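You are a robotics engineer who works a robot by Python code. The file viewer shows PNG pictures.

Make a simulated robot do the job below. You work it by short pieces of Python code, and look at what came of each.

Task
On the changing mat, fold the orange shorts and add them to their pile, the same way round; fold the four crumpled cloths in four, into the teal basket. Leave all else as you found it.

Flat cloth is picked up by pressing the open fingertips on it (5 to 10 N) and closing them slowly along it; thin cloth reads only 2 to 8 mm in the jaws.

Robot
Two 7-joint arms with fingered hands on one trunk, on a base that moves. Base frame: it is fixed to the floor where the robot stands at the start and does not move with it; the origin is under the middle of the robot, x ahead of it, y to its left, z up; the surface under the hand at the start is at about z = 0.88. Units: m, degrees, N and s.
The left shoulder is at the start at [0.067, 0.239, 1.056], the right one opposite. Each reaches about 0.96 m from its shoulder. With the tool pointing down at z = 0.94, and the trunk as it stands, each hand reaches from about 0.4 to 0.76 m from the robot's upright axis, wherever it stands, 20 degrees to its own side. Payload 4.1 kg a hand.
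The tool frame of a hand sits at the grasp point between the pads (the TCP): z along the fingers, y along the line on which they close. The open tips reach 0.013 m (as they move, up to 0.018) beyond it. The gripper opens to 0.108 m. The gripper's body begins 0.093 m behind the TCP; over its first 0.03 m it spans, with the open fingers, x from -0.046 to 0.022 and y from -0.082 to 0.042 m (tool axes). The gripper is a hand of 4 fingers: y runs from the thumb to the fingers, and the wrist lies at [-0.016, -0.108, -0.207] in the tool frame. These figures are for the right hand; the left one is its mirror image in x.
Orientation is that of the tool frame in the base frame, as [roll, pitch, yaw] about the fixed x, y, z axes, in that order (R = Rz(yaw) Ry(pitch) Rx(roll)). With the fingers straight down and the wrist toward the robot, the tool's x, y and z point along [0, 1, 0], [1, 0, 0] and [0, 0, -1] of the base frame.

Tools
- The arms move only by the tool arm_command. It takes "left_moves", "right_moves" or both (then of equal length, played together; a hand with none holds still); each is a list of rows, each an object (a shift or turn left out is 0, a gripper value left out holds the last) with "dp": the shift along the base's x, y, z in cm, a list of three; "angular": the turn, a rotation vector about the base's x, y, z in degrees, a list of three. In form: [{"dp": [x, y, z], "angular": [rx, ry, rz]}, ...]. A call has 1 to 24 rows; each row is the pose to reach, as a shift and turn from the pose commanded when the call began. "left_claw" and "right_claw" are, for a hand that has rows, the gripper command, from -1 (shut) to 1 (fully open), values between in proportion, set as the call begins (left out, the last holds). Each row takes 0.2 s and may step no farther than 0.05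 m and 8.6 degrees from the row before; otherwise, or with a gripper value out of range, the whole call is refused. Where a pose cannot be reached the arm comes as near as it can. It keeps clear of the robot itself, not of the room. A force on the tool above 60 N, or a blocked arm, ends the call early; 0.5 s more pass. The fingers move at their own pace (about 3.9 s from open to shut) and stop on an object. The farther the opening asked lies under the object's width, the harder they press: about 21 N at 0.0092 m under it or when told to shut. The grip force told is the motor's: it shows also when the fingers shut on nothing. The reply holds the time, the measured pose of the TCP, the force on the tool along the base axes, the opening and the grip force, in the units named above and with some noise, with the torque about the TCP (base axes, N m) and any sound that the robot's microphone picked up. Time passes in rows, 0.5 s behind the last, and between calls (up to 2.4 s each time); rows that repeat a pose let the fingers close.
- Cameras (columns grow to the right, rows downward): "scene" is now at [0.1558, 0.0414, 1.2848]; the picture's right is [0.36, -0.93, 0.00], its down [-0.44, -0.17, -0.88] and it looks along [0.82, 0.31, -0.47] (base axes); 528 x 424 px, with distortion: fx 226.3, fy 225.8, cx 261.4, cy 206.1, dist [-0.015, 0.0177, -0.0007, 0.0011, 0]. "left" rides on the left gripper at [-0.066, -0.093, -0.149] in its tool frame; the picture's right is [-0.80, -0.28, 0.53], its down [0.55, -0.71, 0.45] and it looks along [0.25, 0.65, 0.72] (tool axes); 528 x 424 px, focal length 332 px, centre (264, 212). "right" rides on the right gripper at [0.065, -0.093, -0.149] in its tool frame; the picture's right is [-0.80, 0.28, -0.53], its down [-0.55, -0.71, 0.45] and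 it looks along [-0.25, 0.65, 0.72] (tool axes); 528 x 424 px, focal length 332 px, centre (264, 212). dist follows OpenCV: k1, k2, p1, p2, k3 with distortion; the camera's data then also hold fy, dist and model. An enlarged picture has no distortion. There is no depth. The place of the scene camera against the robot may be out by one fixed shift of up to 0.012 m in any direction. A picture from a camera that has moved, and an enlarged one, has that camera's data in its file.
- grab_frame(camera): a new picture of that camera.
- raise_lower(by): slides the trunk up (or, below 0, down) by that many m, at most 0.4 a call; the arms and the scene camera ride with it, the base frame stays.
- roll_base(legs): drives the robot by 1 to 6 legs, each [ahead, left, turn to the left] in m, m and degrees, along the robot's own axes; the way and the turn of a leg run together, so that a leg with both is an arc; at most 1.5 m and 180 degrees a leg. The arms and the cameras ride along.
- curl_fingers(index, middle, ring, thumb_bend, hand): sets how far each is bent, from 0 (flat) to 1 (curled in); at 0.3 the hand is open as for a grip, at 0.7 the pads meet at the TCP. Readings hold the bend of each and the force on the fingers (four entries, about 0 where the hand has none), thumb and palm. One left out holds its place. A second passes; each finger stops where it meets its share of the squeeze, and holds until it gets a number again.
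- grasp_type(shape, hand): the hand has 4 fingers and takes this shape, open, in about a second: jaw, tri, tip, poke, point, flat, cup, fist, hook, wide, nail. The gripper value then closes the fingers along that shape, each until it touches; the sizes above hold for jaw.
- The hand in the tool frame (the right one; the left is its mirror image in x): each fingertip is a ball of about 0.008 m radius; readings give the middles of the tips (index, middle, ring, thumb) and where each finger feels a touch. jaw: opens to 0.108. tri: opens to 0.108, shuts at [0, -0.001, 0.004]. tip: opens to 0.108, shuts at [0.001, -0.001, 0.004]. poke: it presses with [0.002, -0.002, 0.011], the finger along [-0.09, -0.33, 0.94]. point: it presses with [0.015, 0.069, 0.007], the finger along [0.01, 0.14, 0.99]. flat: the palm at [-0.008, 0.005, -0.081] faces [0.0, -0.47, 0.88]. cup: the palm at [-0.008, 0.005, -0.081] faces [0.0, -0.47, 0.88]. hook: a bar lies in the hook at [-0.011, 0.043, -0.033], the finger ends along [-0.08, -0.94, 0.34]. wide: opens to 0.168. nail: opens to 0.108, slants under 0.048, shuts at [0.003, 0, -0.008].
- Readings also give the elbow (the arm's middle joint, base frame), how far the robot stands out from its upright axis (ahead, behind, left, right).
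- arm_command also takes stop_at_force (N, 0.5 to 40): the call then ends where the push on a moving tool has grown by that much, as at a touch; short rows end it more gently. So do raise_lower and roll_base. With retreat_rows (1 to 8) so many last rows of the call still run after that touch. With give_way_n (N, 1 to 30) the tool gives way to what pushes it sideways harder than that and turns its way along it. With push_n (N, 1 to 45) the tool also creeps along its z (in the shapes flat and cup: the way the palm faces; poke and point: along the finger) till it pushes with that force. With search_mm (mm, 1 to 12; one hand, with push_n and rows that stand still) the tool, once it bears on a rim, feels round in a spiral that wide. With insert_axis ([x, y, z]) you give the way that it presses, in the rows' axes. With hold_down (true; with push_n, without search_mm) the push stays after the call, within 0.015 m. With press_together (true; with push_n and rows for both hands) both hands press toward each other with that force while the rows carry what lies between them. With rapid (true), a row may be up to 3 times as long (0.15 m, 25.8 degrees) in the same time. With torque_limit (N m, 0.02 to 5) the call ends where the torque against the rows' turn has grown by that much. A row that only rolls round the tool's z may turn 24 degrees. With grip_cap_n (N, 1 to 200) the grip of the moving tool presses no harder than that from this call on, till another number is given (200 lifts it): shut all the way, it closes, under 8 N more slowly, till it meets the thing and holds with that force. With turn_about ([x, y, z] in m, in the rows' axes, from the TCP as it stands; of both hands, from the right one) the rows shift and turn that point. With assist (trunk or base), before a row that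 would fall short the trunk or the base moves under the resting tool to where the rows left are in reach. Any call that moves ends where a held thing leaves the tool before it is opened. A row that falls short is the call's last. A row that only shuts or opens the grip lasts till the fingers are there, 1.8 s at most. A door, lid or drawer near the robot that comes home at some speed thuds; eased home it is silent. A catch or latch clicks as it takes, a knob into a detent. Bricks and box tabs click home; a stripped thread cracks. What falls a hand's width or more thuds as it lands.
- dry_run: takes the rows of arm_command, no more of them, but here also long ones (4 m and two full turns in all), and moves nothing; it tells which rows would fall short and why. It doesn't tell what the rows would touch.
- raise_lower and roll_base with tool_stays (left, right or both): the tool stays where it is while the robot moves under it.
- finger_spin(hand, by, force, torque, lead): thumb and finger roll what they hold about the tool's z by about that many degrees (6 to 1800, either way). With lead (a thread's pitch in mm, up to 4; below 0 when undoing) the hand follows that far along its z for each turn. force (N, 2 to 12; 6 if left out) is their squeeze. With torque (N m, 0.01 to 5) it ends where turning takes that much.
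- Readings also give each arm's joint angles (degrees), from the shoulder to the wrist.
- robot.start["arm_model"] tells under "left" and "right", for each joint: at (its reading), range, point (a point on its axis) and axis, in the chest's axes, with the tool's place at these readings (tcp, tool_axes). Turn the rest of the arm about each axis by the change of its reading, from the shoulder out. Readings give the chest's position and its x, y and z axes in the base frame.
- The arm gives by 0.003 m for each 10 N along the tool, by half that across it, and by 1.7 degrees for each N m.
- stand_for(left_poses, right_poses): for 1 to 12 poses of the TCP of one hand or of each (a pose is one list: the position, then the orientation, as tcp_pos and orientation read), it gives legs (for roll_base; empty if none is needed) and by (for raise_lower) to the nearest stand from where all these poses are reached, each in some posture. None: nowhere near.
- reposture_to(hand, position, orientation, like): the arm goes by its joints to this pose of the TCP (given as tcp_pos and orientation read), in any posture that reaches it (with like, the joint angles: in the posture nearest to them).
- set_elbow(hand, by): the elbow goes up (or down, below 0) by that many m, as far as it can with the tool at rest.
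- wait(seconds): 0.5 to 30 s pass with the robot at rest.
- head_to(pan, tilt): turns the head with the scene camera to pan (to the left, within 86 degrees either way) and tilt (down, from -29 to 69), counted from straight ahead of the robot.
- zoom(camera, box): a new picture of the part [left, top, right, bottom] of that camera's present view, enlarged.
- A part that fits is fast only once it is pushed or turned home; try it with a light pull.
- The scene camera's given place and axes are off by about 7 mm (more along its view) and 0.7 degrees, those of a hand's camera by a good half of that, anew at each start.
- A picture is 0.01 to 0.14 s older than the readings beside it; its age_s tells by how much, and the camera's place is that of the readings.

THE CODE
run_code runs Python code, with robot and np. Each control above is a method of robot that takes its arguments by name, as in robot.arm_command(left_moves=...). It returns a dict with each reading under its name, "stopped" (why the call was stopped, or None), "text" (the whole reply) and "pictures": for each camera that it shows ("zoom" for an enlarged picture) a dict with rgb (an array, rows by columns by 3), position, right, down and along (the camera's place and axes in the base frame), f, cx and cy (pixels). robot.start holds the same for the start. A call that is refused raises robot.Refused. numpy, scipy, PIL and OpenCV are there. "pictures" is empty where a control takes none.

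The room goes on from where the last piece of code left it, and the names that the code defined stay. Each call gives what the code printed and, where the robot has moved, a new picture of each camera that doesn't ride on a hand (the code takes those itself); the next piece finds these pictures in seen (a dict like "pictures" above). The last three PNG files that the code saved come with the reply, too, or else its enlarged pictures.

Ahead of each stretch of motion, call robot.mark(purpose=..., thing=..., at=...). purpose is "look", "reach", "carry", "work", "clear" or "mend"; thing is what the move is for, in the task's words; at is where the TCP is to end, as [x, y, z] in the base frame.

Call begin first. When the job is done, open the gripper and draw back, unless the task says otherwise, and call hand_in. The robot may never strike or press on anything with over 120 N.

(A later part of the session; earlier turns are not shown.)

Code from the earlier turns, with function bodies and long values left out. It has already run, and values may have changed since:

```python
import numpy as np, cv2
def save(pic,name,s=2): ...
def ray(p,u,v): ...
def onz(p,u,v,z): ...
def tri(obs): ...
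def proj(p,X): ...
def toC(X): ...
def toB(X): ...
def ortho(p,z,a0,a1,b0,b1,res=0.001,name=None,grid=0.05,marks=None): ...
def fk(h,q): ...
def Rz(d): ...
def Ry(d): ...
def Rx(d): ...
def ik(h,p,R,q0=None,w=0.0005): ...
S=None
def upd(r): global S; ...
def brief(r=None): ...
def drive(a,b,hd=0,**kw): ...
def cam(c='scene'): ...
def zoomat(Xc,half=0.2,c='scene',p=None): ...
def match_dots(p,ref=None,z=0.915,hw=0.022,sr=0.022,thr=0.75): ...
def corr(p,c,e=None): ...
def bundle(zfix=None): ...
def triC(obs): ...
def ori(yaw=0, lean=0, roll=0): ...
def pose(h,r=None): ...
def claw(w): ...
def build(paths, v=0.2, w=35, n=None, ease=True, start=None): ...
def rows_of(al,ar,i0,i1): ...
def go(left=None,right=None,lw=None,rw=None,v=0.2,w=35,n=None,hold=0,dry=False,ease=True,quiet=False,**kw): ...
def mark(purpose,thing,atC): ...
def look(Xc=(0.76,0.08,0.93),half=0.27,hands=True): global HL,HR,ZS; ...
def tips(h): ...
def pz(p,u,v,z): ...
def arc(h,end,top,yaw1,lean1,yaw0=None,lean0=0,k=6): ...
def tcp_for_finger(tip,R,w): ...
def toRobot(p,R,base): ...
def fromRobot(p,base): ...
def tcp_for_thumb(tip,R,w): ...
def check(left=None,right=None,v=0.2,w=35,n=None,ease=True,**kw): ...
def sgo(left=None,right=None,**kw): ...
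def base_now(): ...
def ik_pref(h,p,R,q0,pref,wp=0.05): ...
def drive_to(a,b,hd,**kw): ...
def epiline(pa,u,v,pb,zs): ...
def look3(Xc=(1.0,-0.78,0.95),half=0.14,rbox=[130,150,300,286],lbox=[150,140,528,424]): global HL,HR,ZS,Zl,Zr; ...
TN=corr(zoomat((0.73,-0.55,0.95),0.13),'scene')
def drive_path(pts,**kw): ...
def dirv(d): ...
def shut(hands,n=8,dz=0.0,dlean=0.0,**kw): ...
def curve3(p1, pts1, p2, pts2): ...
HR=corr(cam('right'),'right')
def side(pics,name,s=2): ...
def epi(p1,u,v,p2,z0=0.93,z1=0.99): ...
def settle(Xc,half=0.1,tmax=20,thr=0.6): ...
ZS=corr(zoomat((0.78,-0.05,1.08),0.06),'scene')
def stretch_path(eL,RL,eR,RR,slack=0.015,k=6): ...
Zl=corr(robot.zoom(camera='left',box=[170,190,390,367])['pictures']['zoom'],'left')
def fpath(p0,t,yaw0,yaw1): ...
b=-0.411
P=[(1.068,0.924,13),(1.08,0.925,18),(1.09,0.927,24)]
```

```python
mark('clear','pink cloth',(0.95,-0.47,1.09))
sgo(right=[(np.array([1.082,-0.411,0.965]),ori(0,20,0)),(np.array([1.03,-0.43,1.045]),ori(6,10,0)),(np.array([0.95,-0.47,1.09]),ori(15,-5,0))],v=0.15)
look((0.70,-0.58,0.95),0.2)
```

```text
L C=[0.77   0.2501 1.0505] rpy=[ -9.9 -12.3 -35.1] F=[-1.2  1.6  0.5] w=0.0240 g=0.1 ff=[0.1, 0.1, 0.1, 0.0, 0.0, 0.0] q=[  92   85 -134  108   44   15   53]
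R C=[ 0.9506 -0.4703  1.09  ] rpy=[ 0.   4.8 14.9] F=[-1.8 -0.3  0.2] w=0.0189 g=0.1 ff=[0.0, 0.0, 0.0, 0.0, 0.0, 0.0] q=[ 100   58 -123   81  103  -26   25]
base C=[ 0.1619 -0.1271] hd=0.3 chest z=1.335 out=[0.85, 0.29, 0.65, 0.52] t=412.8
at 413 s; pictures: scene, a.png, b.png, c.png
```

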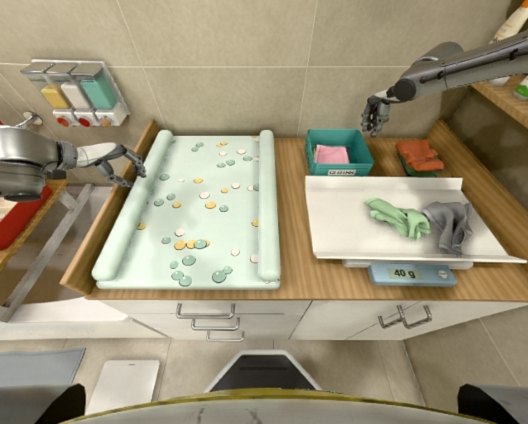

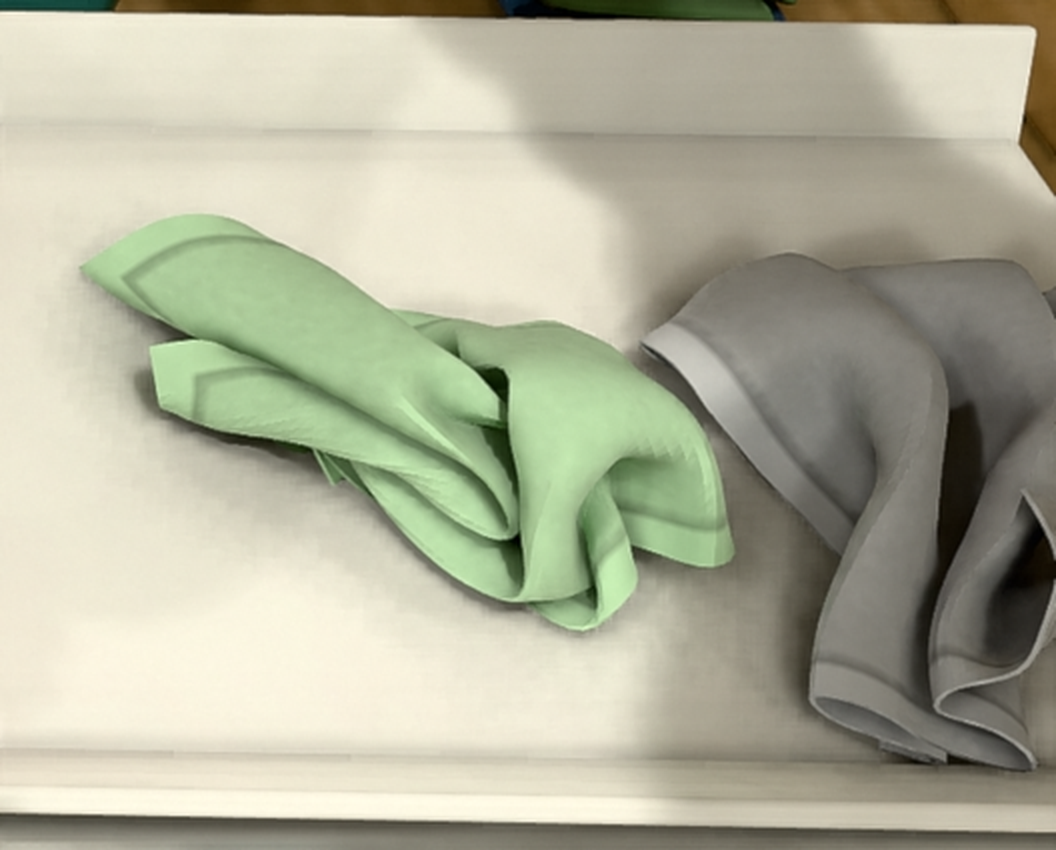

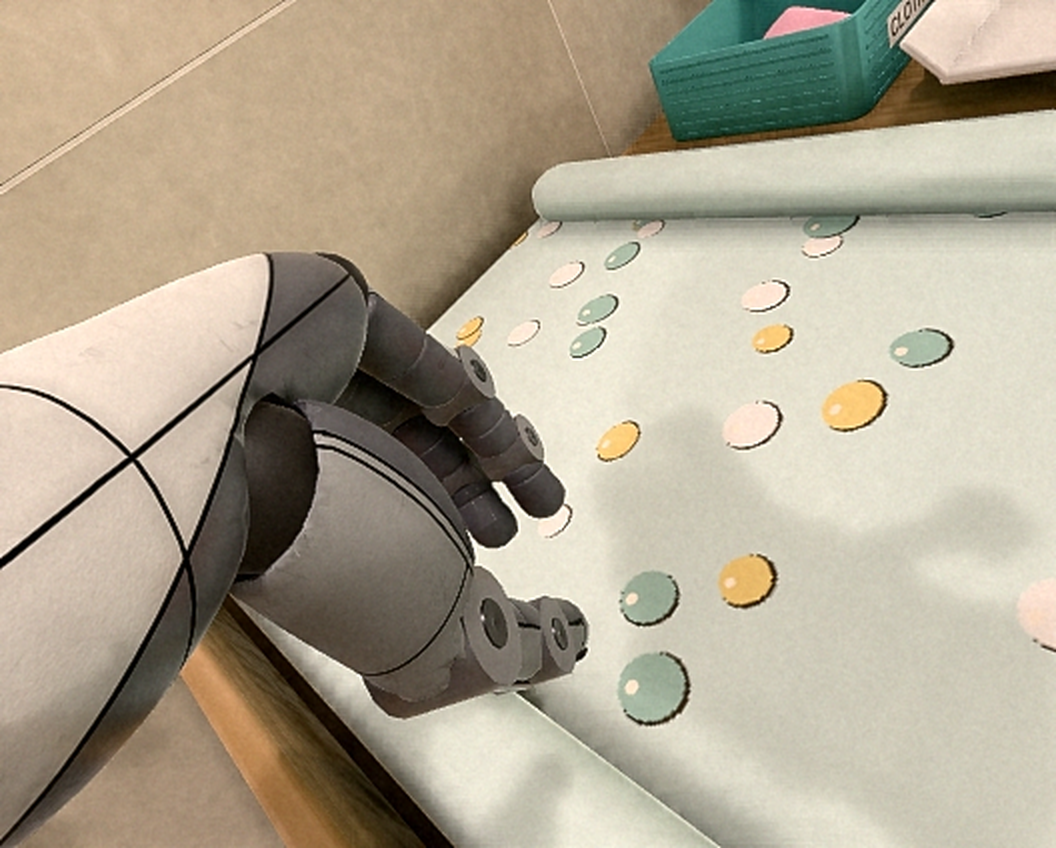

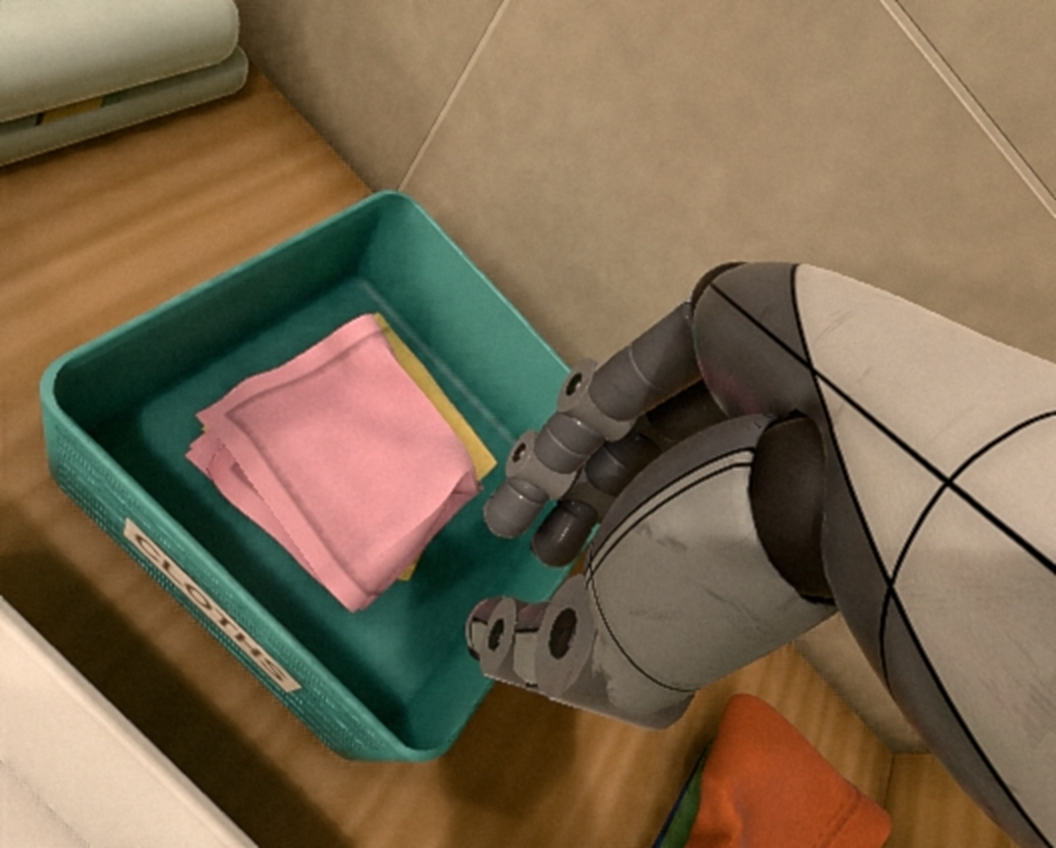

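```python
GZ=corr(zoomat((0.725,-0.485,0.95),0.07),'scene');save(GZ,'a.png')
for n in ['N2','G2','TN','TG']:
    p=globals()[n];print(n,toC(p['position']).round(3),p['f'])
save(TN,'b.png')
GG=corr(zoomat((0.66,-0.69,0.96),0.12),'scene');save(GG,'c.png')
```

```text
N2 [ 0.303 -0.121  1.516] 1355.8
G2 [ 0.303 -0.121  1.516] 1354.2
TN [ 0.309 -0.446  1.467] 1353.3
TG [ 0.309 -0.446  1.467] 1357.1
at 413 s; pictures: a.png, b.png, c.png
```

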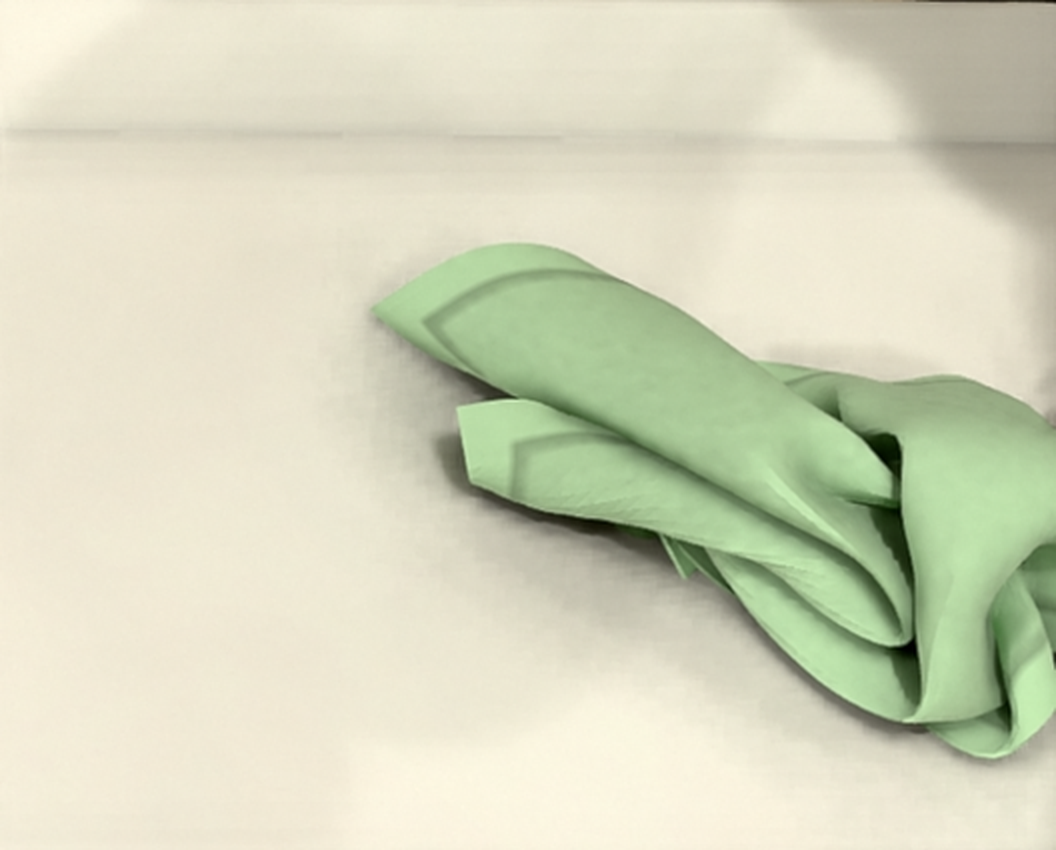

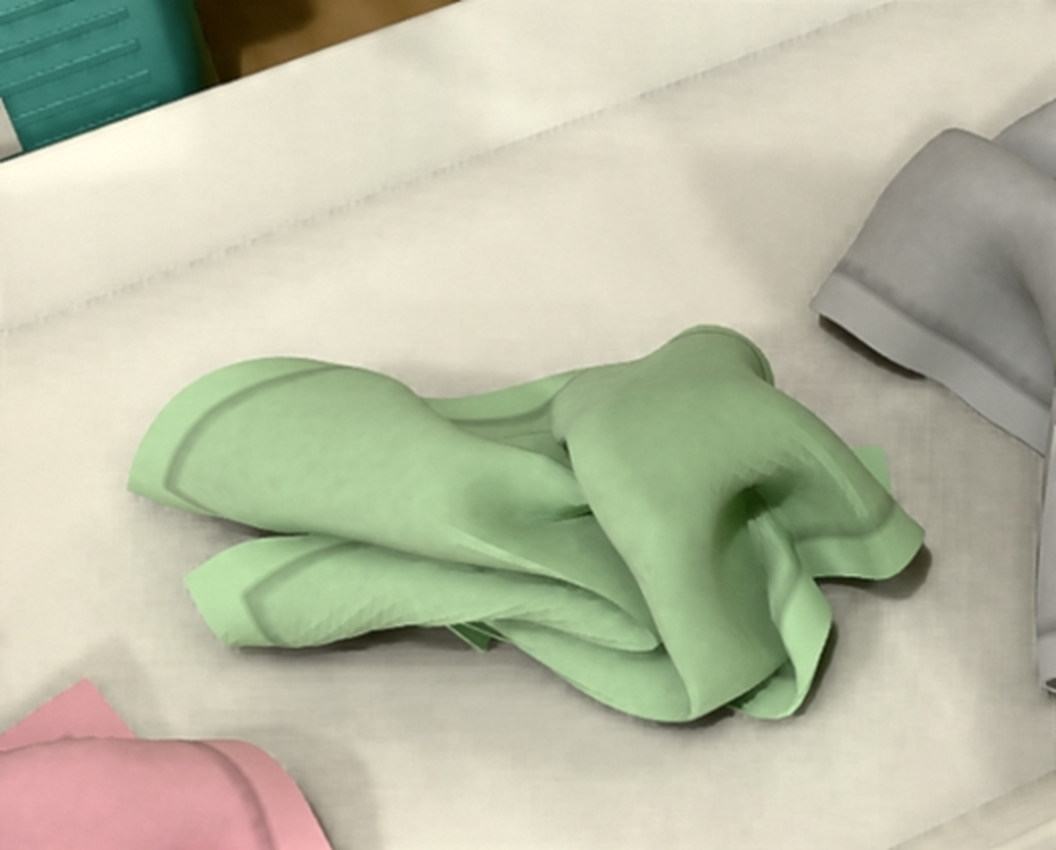

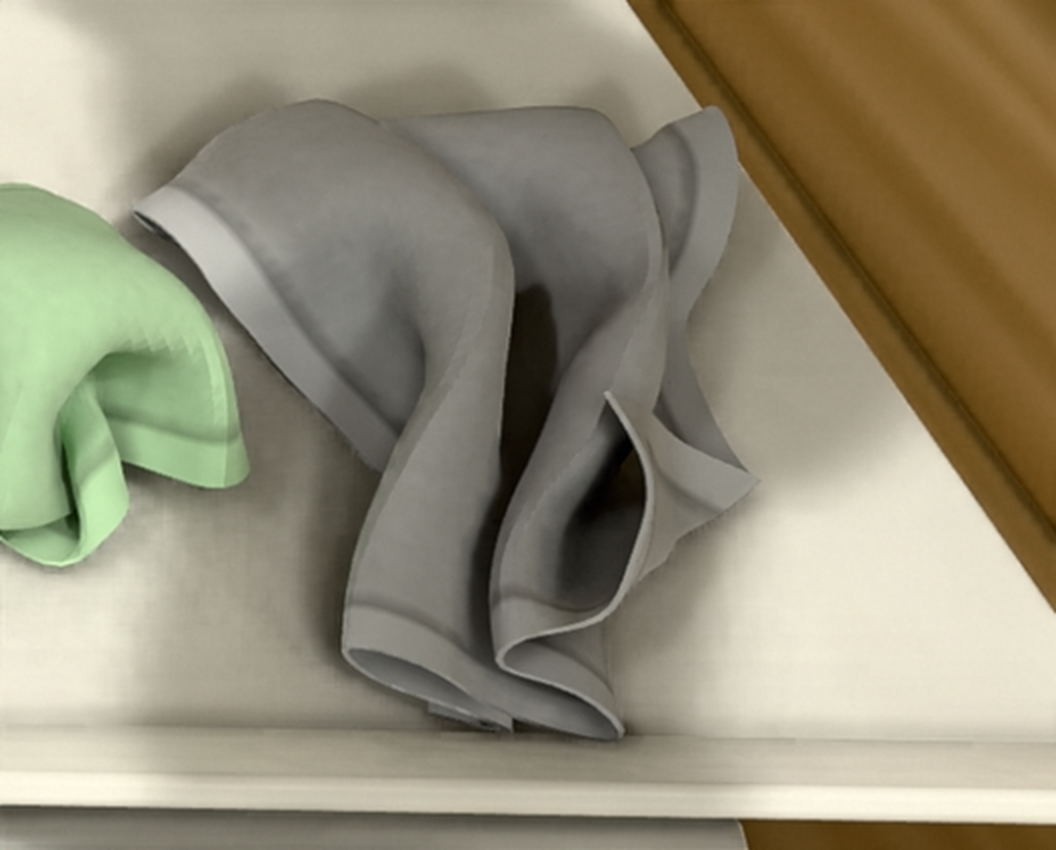

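```python
print('c1',triC([(GZ,372,311),(TN,128,485)]),triC([(GZ,424,322),(TN,168,482)]))
print('c2',triC([(GZ,457,408),(TN,186,577)]),triC([(GZ,515,444),(TN,245,597)]))
print('A',triC([(GZ,471,483),(TN,226,640)]),triC([(GZ,513,497),(TN,272,642)]))
print('B',triC([(GZ,520,398),(TN,243,542)]))
print('c3',triC([(GZ,685,577),(TN,484,652)]))
print(curve3(GZ,[(410,283),(460,255),(510,243),(560,247),(600,268)],TN,[(128,485),(140,440),(175,395),(225,365),(280,357),(335,364),(400,380)]))
print(curve3(GZ,[(420,348),(470,375),(510,394)],TN,[(128,485),(165,505),(220,518),(290,533)]))
print(curve3(GZ,[(490,402),(520,398),(560,410),(600,428)],TN,[(186,577),(240,543),(290,535),(335,540),(400,550)]))
```

```text
c1 (array([ 0.7706, -0.4521,  0.9389]), array([0.0004, 0.0004])) (array([ 0.7606, -0.4607,  0.9463]), array([0.0001, 0.0001]))
c2 (array([ 0.7238, -0.4551,  0.956 ]), array([0.0003, 0.0003])) (array([ 0.7102, -0.465 ,  0.9583]), array([0.0007, 0.0007]))
A (array([ 0.7075, -0.4573,  0.9474]), array([0.0008, 0.0008])) (array([ 0.7023, -0.4664,  0.9475]), array([0.0002, 0.0002]))
B (array([ 0.7239, -0.4698,  0.96  ]), array([0.0005, 0.0005]))
c3 (array([ 0.6847, -0.5094,  0.9358]), array([0.0007, 0.0007]))
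(410, 283) [138. 449.] (array([ 0.7696, -0.4575,  0.9517]), array([0., 0.]))
(460, 255) [170. 401.] (array([ 0.7727, -0.4689,  0.9597]), array([0., 0.]))
(510, 243) [223. 366.] (array([ 0.7773, -0.4838,  0.9594]), array([0., 0.]))
(560, 247) [223. 366.] (array([ 0.7575, -0.4822,  0.981 ]), array([0.0001, 0.0001]))
(600, 268) [171. 400.] (array([ 0.7219, -0.4666,  1.0154]), array([0., 0.]))
[[ 0.7696 -0.4575  0.9517]
 [ 0.7727 -0.4689  0.9597]
 [ 0.7773 -0.4838  0.9594]
 [ 0.7575 -0.4822  0.981 ]
 [ 0.7219 -0.4666  1.0154]]
(420, 348) [182. 509.] (array([ 0.7571, -0.4613,  0.9391]), array([0., 0.]))
(470, 375) [230. 520.] (array([ 0.7453, -0.47  ,  0.9426]), array([0., 0.]))
(510, 394) [263. 527.] (array([ 0.7356, -0.4759,  0.9471]), array([0., 0.]))
[[ 0.7571 -0.4613  0.9391]
 [ 0.7453 -0.47    0.9426]
 [ 0.7356 -0.4759  0.9471]]
(490, 402) [228. 551.] (array([ 0.7283, -0.4662,  0.953 ]), array([0., 0.]))
(520, 398) [239. 544.] (array([ 0.7225, -0.4687,  0.9617]), array([0.0005, 0.0005]))
(560, 410) [221. 555.] (array([ 0.702 , -0.4632,  0.9848]), array([0., 0.]))
(600, 428) [320. 538.] (array([ 0.7127, -0.4855,  0.9631]), array([0., 0.]))
[[ 0.7283 -0.4662  0.953 ]
 [ 0.7225 -0.4687  0.9617]
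 [ 0.702  -0.4632  0.9848]
 [ 0.7127 -0.4855  0.9631]]
at 413 s; pictures: none, as the robot has not moved
```

```python
print(S['left_fingertips'],S['left_width'])
for yaw,le in [(-100,30),(-110,30),(-120,25),(-125,20)]:
    R=ori(yaw,le,0)
    print(yaw,le,check([(np.array([0.75,0.0,1.07]),ori(-65,20,0)),(np.array([0.735,-0.35,1.02]),R),(np.array([0.712,-0.48,0.955]),R)],None))
```

```text
[[-0.0085, 0.0193, 0.0049], [0.0098, 0.02, 0.0036], [0.0284, 0.0207, -0.0002], [0.0004, -0.0204, 0.0034]] 0.024
-100 30 True
DRY 20 rows: left hand would fall short: row 20 (row 20: the arm would meet the robot's body; short by 0.015 m and 0.0 degrees; the last pose is in reach with the trunk moved by -0.05 m; with assist the robot looks for a place from which the rows are in reach)
-110 30 False
DRY 20 rows: left hand would fall short: row 18, 19, 20 (row 18: joint 3 at its end (1 is at the shoulder); short by 0.01 m and 0.0 degrees; the last pose is in reach with the trunk moved by -0.15 m; with assist the robot looks for a place from which the rows are in reach)
-120 25 False
DRY 20 rows: left hand would fall short: row 18, 19, 20 (row 18: joint 3 at its end (1 is at the shoulder); short by 0.031 m and 0.0 degrees; no clear posture reaches the last pose from here; it does with the base 0.071 m ahead and -0.071 to the left; it does with the tool turned by [-7.0, -27.0, 10.0] degrees about the base axes; with assist the robot looks for a place from which the rows are in reach)
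-125 20 False
at 413 s; pictures: scene
```

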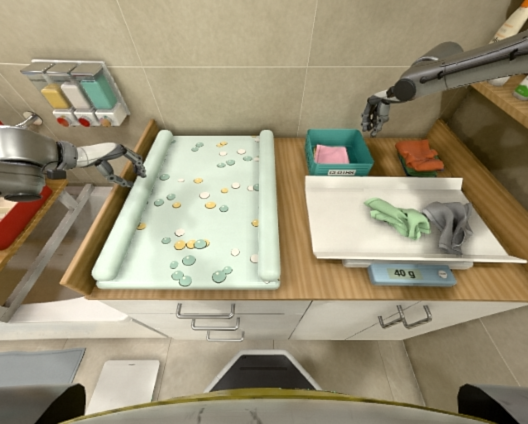

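```python
RG=Ry(-12)@ori(-100,30,0)
print(RG.round(2))
th=np.array([0.718,-0.43,0.953])
pG=tcp_for_thumb(th,RG,0.024)
L=[(np.array([0.76,0.05,1.06]),ori(-62,18,-5)),(np.array([0.74,-0.22,1.03]),Ry(-8)@ori(-90,26,0)),(pG+[0.008,0.07,0.02],RG),(pG,RG)]
print(check(L,None), check(L+[(pG+[-0.008,-0.04,-0.008],RG)],None))
```

```text
[[ 0.96 -0.25  0.1 ]
 [-0.17 -0.85 -0.49]
 [ 0.2   0.46 -0.87]]
True True
at 413 s; pictures: scene
```

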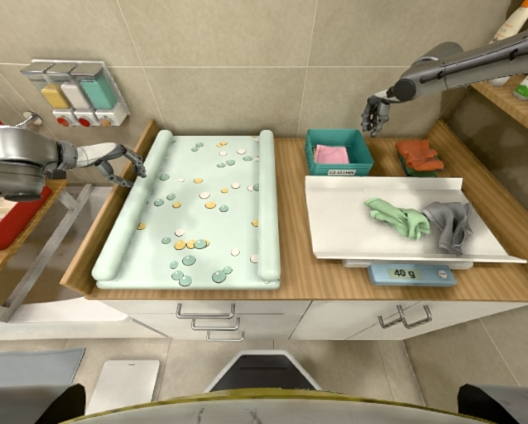

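```python
th=np.array([0.72,-0.422,0.956])
pG=tcp_for_thumb(th,RG,0.024)
L=[(np.array([0.76,0.05,1.06]),ori(-62,18,-5)),(np.array([0.74,-0.22,1.03]),Ry(-8)@ori(-90,26,0)),(pG+[0.008,0.07,0.02],RG),(pG,RG)]
mark('reach','green cloth',pG)
go(left=L,v=0.2,w=35)
print(tips('left').round(4))
look3((0.72,-0.46,0.95),0.07,lbox=[220,170,400,314])
save(corr(cam('left'),'left'),'c.png')
```

```text
L C=[ 0.7142 -0.4375  0.9672] rpy=[  13.3  -27.  -106. ] F=[-1.   1.8  0.9] w=0.0240 g=0.1 ff=[0.1, 0.0, 0.1, 0.0, 0.1, 0.1] q=[  79    8 -106   71   35   14   32]
R C=[ 0.9507 -0.4721  1.0904] rpy=[ 0.   4.8 14.9] F=[-1.  -0.9  1.4] w=0.0189 g=0.0 ff=[0.0, 0.0, 0.0, 0.0, 0.1, 0.1] q=[ 100   58 -123   81  103  -26   25]
base C=[ 0.1619 -0.1271] hd=0.3 chest z=1.335 out=[0.85, 0.29, 0.31, 0.53] t=417.8
[[ 0.7017 -0.455   0.97  ]
 [ 0.7191 -0.458   0.9752]
 [ 0.7364 -0.4599  0.9826]
 [ 0.7199 -0.4217  0.9551]]
at 418 s; pictures: scene, a.png, b.png, c.png
```

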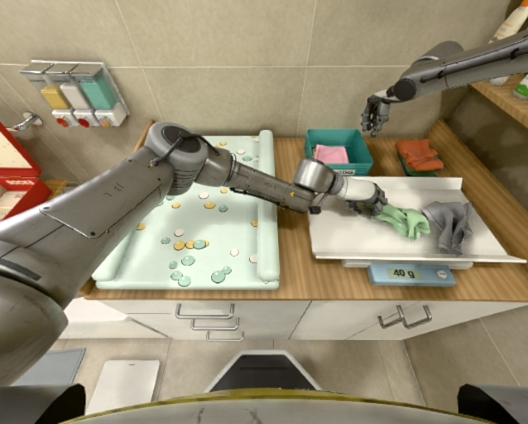

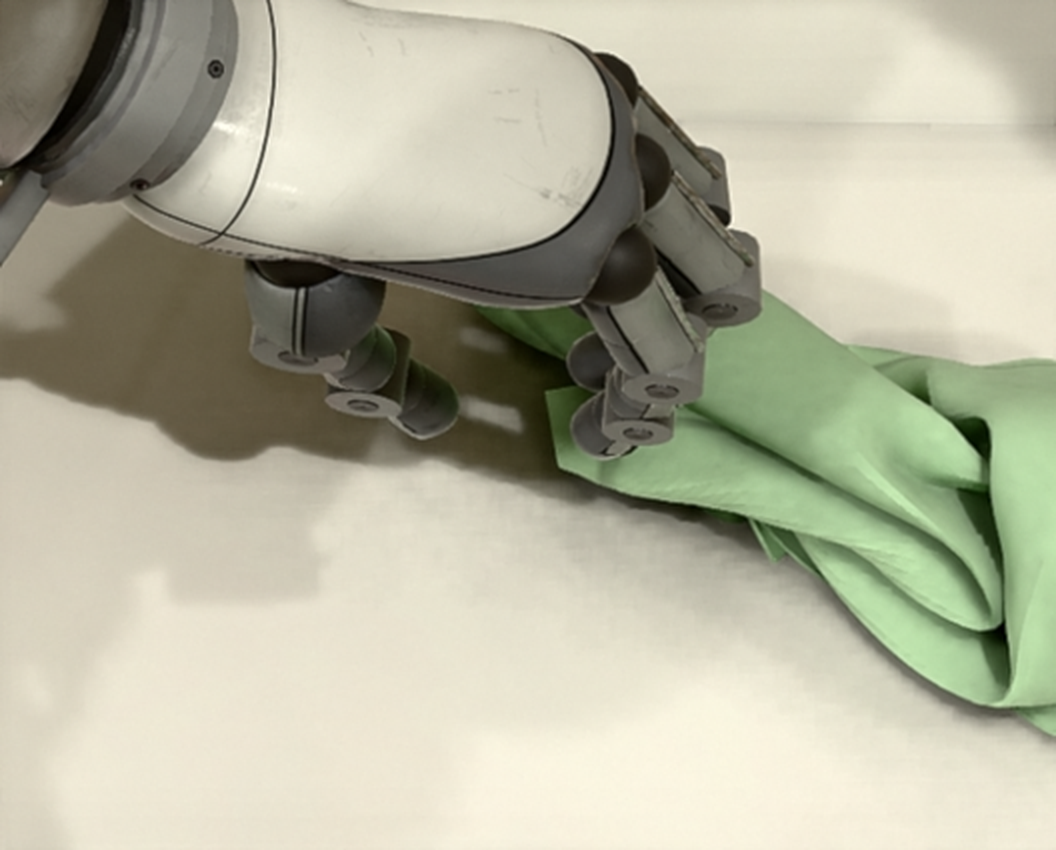

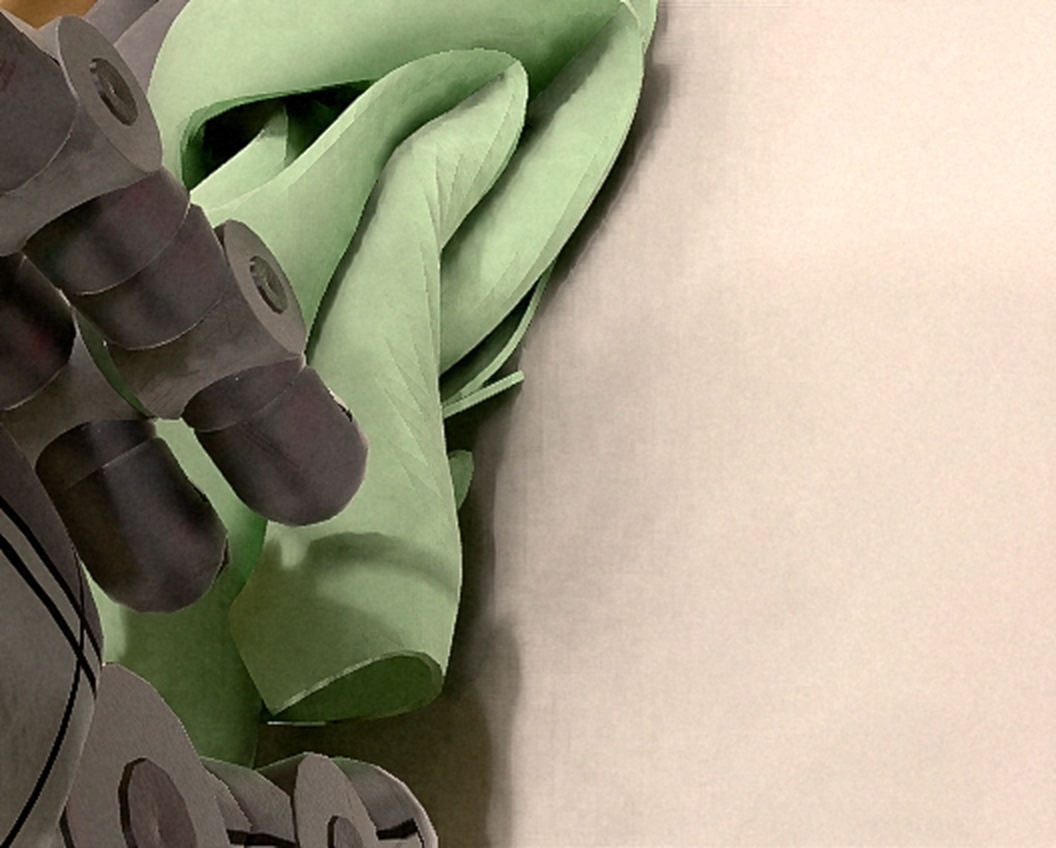

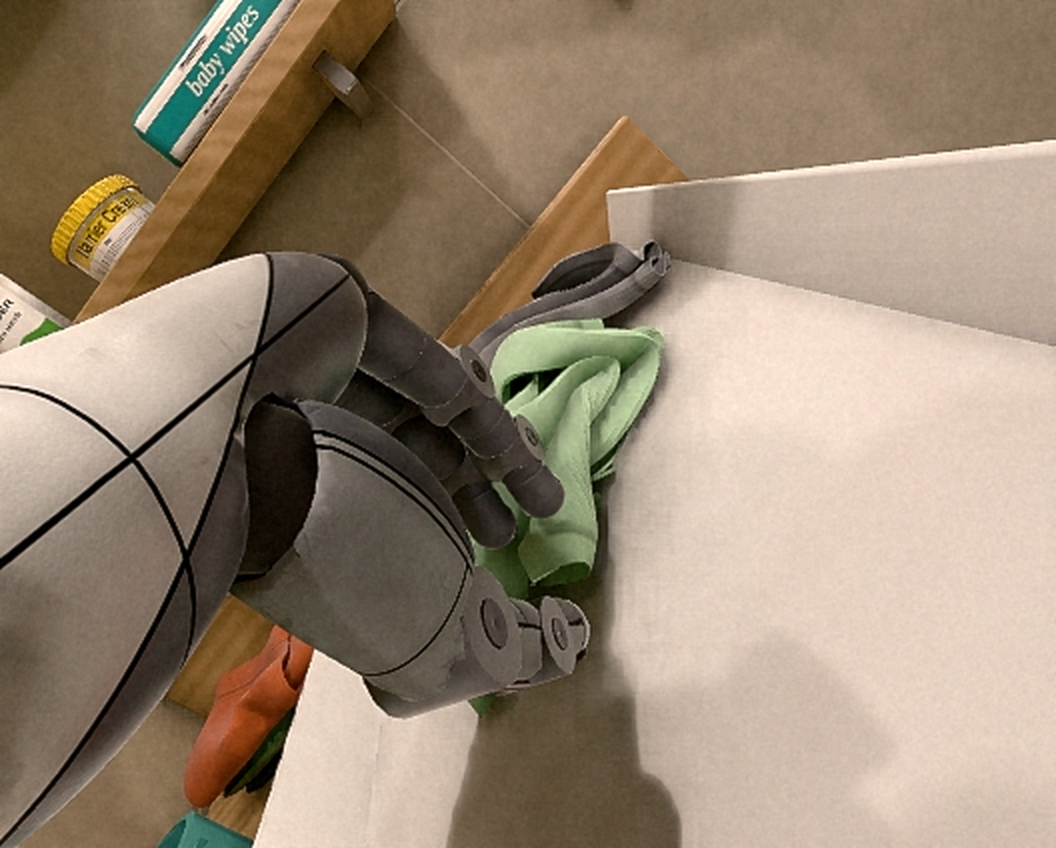

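```python
print('tip',triC([(Zl,272,712),(ZS,546,391)]))
print('A',triC([(Zl,432,657),(ZS,559,466)]))
print('B',triC([(Zl,229,618),(GZ,520,398)]))
for uv in [(445,685),(420,705),(380,714),(330,721),(268,723)]:
    print(uv,[pz(Zl,*uv,z).round(4)[:2] for z in (0.937,0.941,0.945)])
print(toC(Zl['position']))
for nm,X in zip('IMRT',tips('left')):
    print(nm,(proj(Zl,toB(X))[0]*2).round(),(proj(ZS,toB(X))[0]*2).round())
```

```text
tip (array([ 0.7273, -0.4576,  0.9521]), array([0.0002, 0.0002]))
A (array([ 0.7122, -0.461 ,  0.9402]), array([0.0001, 0.0001]))
B (array([ 0.7262, -0.4716,  0.9573]), array([0.0002, 0.0002]))
(445, 685) [array([ 0.7139, -0.4605]), array([ 0.7117, -0.4533]), array([ 0.7096, -0.4462])]
(420, 705) [array([ 0.7178, -0.4615]), array([ 0.7155, -0.4543]), array([ 0.7132, -0.4472])]
(380, 714) [array([ 0.7233, -0.467 ]), array([ 0.7208, -0.4596]), array([ 0.7183, -0.4522])]
(330, 721) [array([ 0.7303, -0.4749]), array([ 0.7276, -0.4672]), array([ 0.7248, -0.4596])]
(268, 723) [array([ 0.7396, -0.487 ]), array([ 0.7365, -0.4788]), array([ 0.7334, -0.4707])]
[ 0.6569 -0.27    1.0435]
I [303. 461.] [592. 431.]
M [157. 541.] [592. 363.]
R [ -1. 612.] [590. 291.]
T [346. 843.] [419. 408.]
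at 418 s; pictures: none, as the robot has not moved
```

```python
RG2=Ry(-43)@ori(-106,43,0)
print(RG2.round(2))
w=0.024
def thumb_tcp(tip,R,h='left'):
    return np.array(tip,float)-R@np.array(S[h+'_fingertips'][3])
T1=np.array([0.734,-0.437,0.948]);T2=np.array([0.733,-0.453,0.9452]);T3=np.array([0.731,-0.468,0.9452])
L=[(thumb_tcp(T1,RG2),RG2),(thumb_tcp(T2,RG2),RG2),(thumb_tcp(T3,RG2),RG2)]
p=L[-1][0]
print('tips',(p+np.array(S['left_fingertips'])@RG2.T).round(4))
print('cam',p+RG2@[-0.066,-0.093,-0.149],'wrist',p+RG2@[0.016,-0.108,-0.207], 'thenar',p+RG2@[-0.02,-0.056,-0.06])
print(check(L+[(thumb_tcp([0.715,-0.475,0.947],RG2),RG2)],None,v=0.03,w=25))
```

```text
[[ 0.7  -0.61  0.36]
 [-0.28 -0.7  -0.66]
 [ 0.66  0.36 -0.66]]
tips [[ 0.701  -0.4944  0.9527]
 [ 0.7129 -0.4991  0.9658]
 [ 0.7242 -0.5023  0.9808]
 [ 0.731  -0.468   0.9452]]
cam [ 0.6737 -0.2987  0.9765] wrist [ 0.7196 -0.2728  1.0633] thenar [ 0.7156 -0.3958  0.961 ]
True
at 418 s; pictures: scene
```

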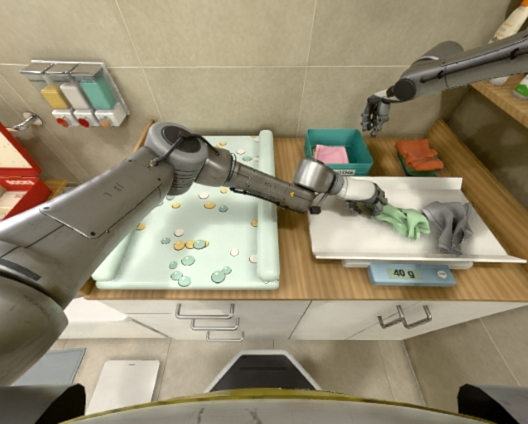

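```python
RG2=Ry(-36)@ori(-106,47,0)
print(RG2.round(2))
w=0.034
tt=lambda T,R=RG2: np.array(T)-R@np.array([0.0,-(w/2+0.0084),0.0034])
T1=np.array([0.732,-0.434,0.949]);T2=np.array([0.732,-0.453,0.9455])
p=tt(T2);print('cam',p+RG2@[-0.066,-0.093,-0.149],'wrist',p+RG2@[0.016,-0.108,-0.207])
mark('reach','green cloth',p)
sgo(left=[(tt(T1),RG2),(tt(T2),RG2)],lw=w,v=0.03,w=22)
print(tips('left').round(4))
look3((0.72,-0.46,0.95),0.07,lbox=[210,210,350,322])
save(corr(cam('left'),'left'),'c.png')
```

```text
[[ 0.78 -0.58  0.24]
 [-0.28 -0.66 -0.7 ]
 [ 0.57  0.48 -0.67]]
cam [ 0.6838 -0.2834  0.9778] wrist [ 0.7425 -0.2553  1.0558]
L C=[ 0.7165 -0.4679  0.9598] rpy=[  40.1  -29.  -131.6] F=[-1.2  1.3 -0.2] w=0.0304 g=0.1 ff=[0.0, 0.0, 0.1, 0.0, 0.1, 0.0] q=[  71    2 -103   57   26   30   11]
R C=[ 0.9507 -0.4723  1.0904] rpy=[ 0.   4.8 14.9] F=[-1.1 -1.1  1.6] w=0.0189 g=0.1 ff=[0.0, 0.0, 0.0, 0.0, 0.0, 0.0] q=[ 100   58 -123   81  103  -26   25]
base C=[ 0.1619 -0.1271] hd=0.3 chest z=1.335 out=[0.85, 0.29, 0.31, 0.53] t=420.5
[[ 0.6977 -0.4843  0.9641]
 [ 0.711  -0.489   0.9748]
 [ 0.7242 -0.4914  0.9879]
 [ 0.7334 -0.4538  0.9458]]
at 420 s; pictures: scene, a.png, b.png, c.png
```

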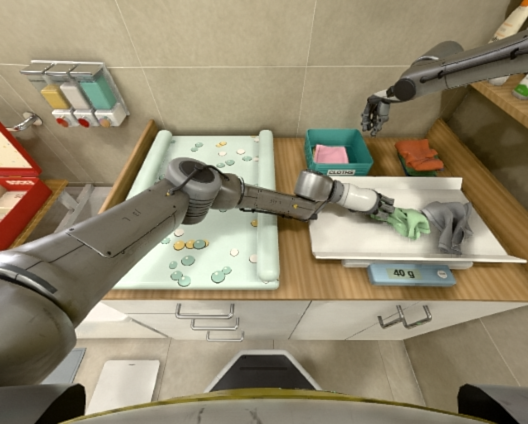

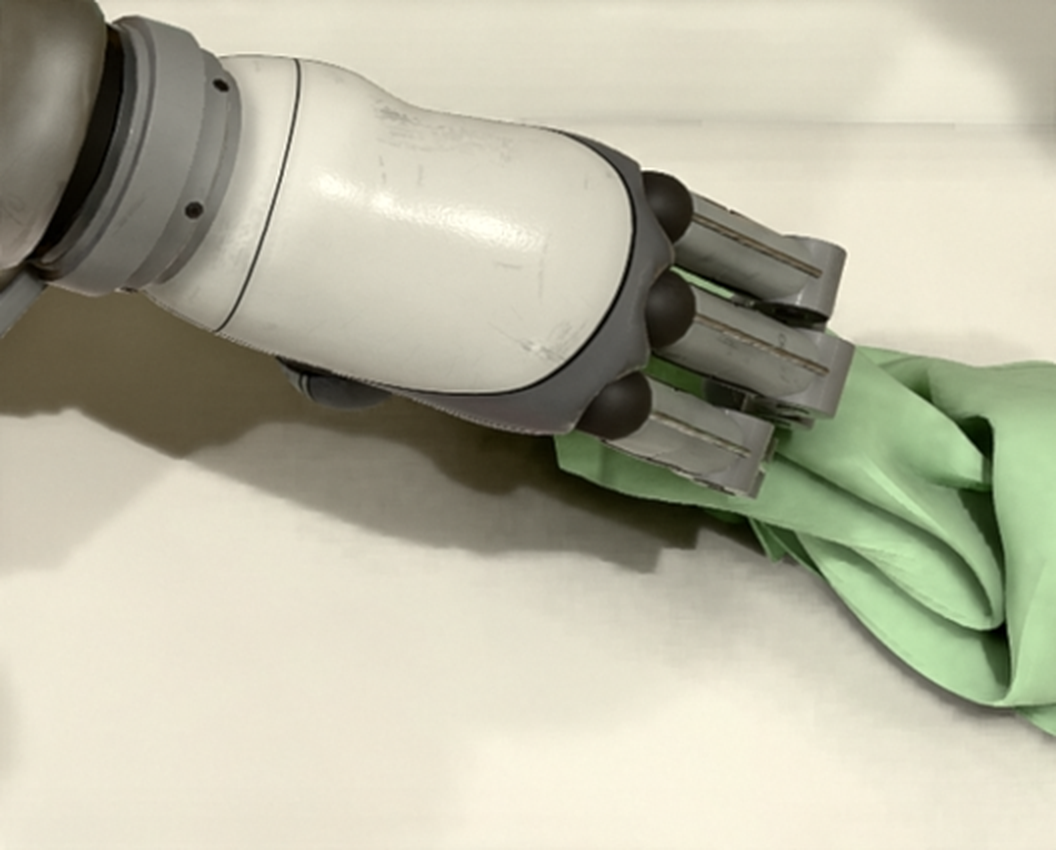

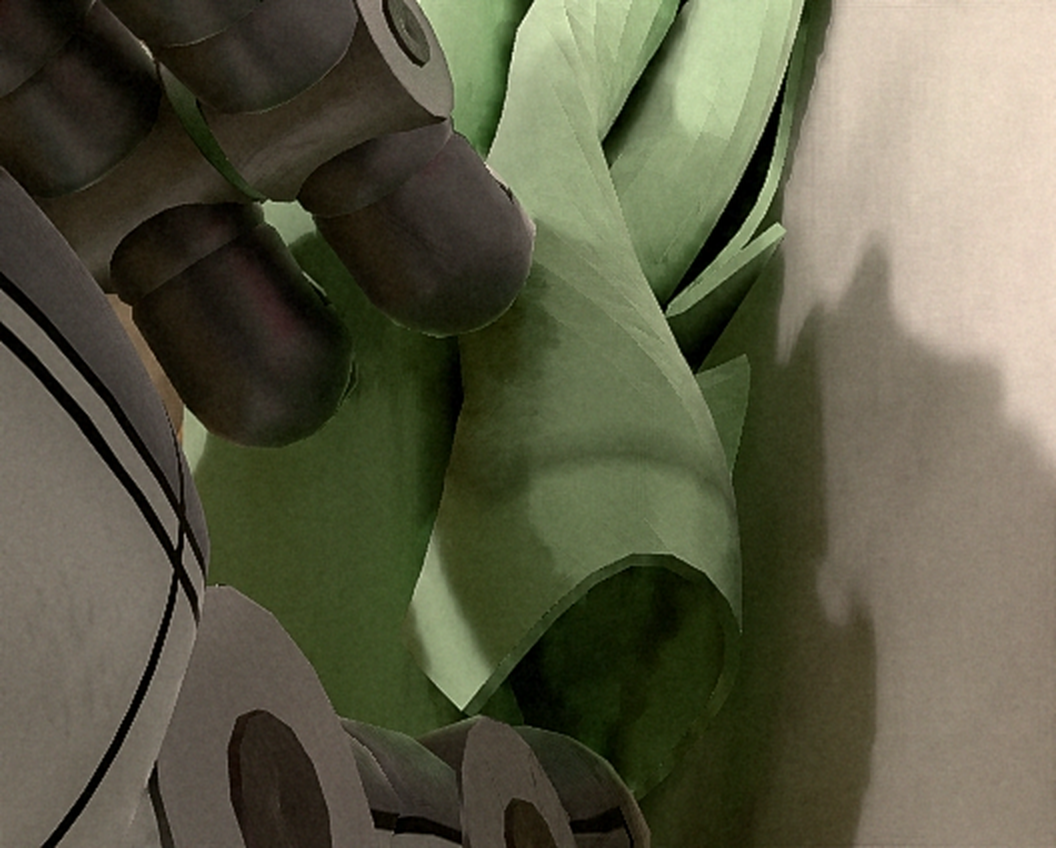

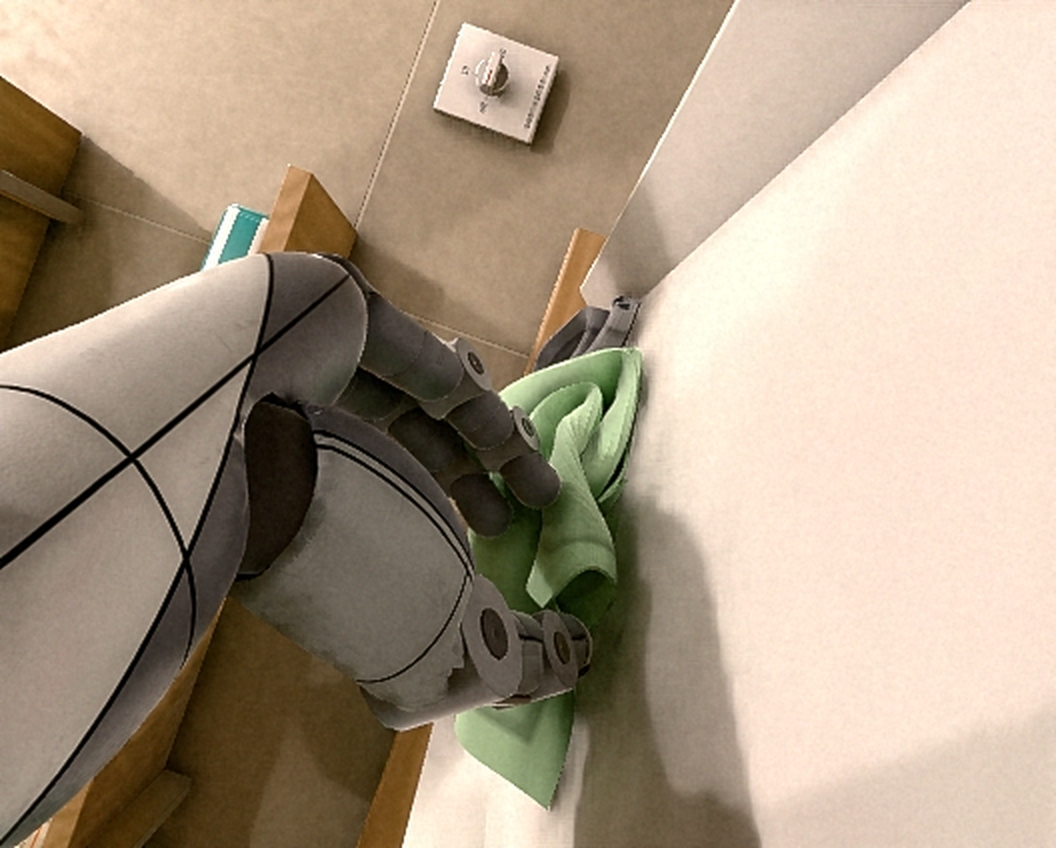

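```python
p,R=pose('left');t0=tips('left')[3]
off=p-t0
Ts=[np.array([0.729,-0.463,0.9455]),np.array([0.725,-0.467,0.9505]),np.array([0.722,-0.474,0.9485])]
sgo(left=[(T+off,R) for T in Ts],v=0.018)
print(tips('left').round(4))
look3((0.72,-0.46,0.95),0.07,lbox=[210,210,350,322])
```

```text
L C=[ 0.7045 -0.4881  0.9626] rpy=[  40.1  -29.  -131.6] F=[-0.3  0.7  0.8] w=0.0304 g=0.1 ff=[0.0, 0.0, 0.0, 0.0, 0.0, 0.0] q=[  71    0 -102   57   26   28   11]
R C=[ 0.9507 -0.4723  1.0904] rpy=[ 0.   4.8 14.9] F=[-0.9 -1.   1.5] w=0.0189 g=0.0 ff=[0.0, 0.1, 0.0, 0.0, 0.0, 0.0] q=[ 100   58 -123   81  103  -26   25]
base C=[ 0.1619 -0.1271] hd=0.3 chest z=1.335 out=[0.85, 0.29, 0.31, 0.53] t=422.7
[[ 0.6858 -0.5046  0.9669]
 [ 0.6991 -0.5093  0.9776]
 [ 0.7123 -0.5117  0.9907]
 [ 0.7214 -0.474   0.9486]]
at 423 s; pictures: scene, a.png, b.png, c.png
```

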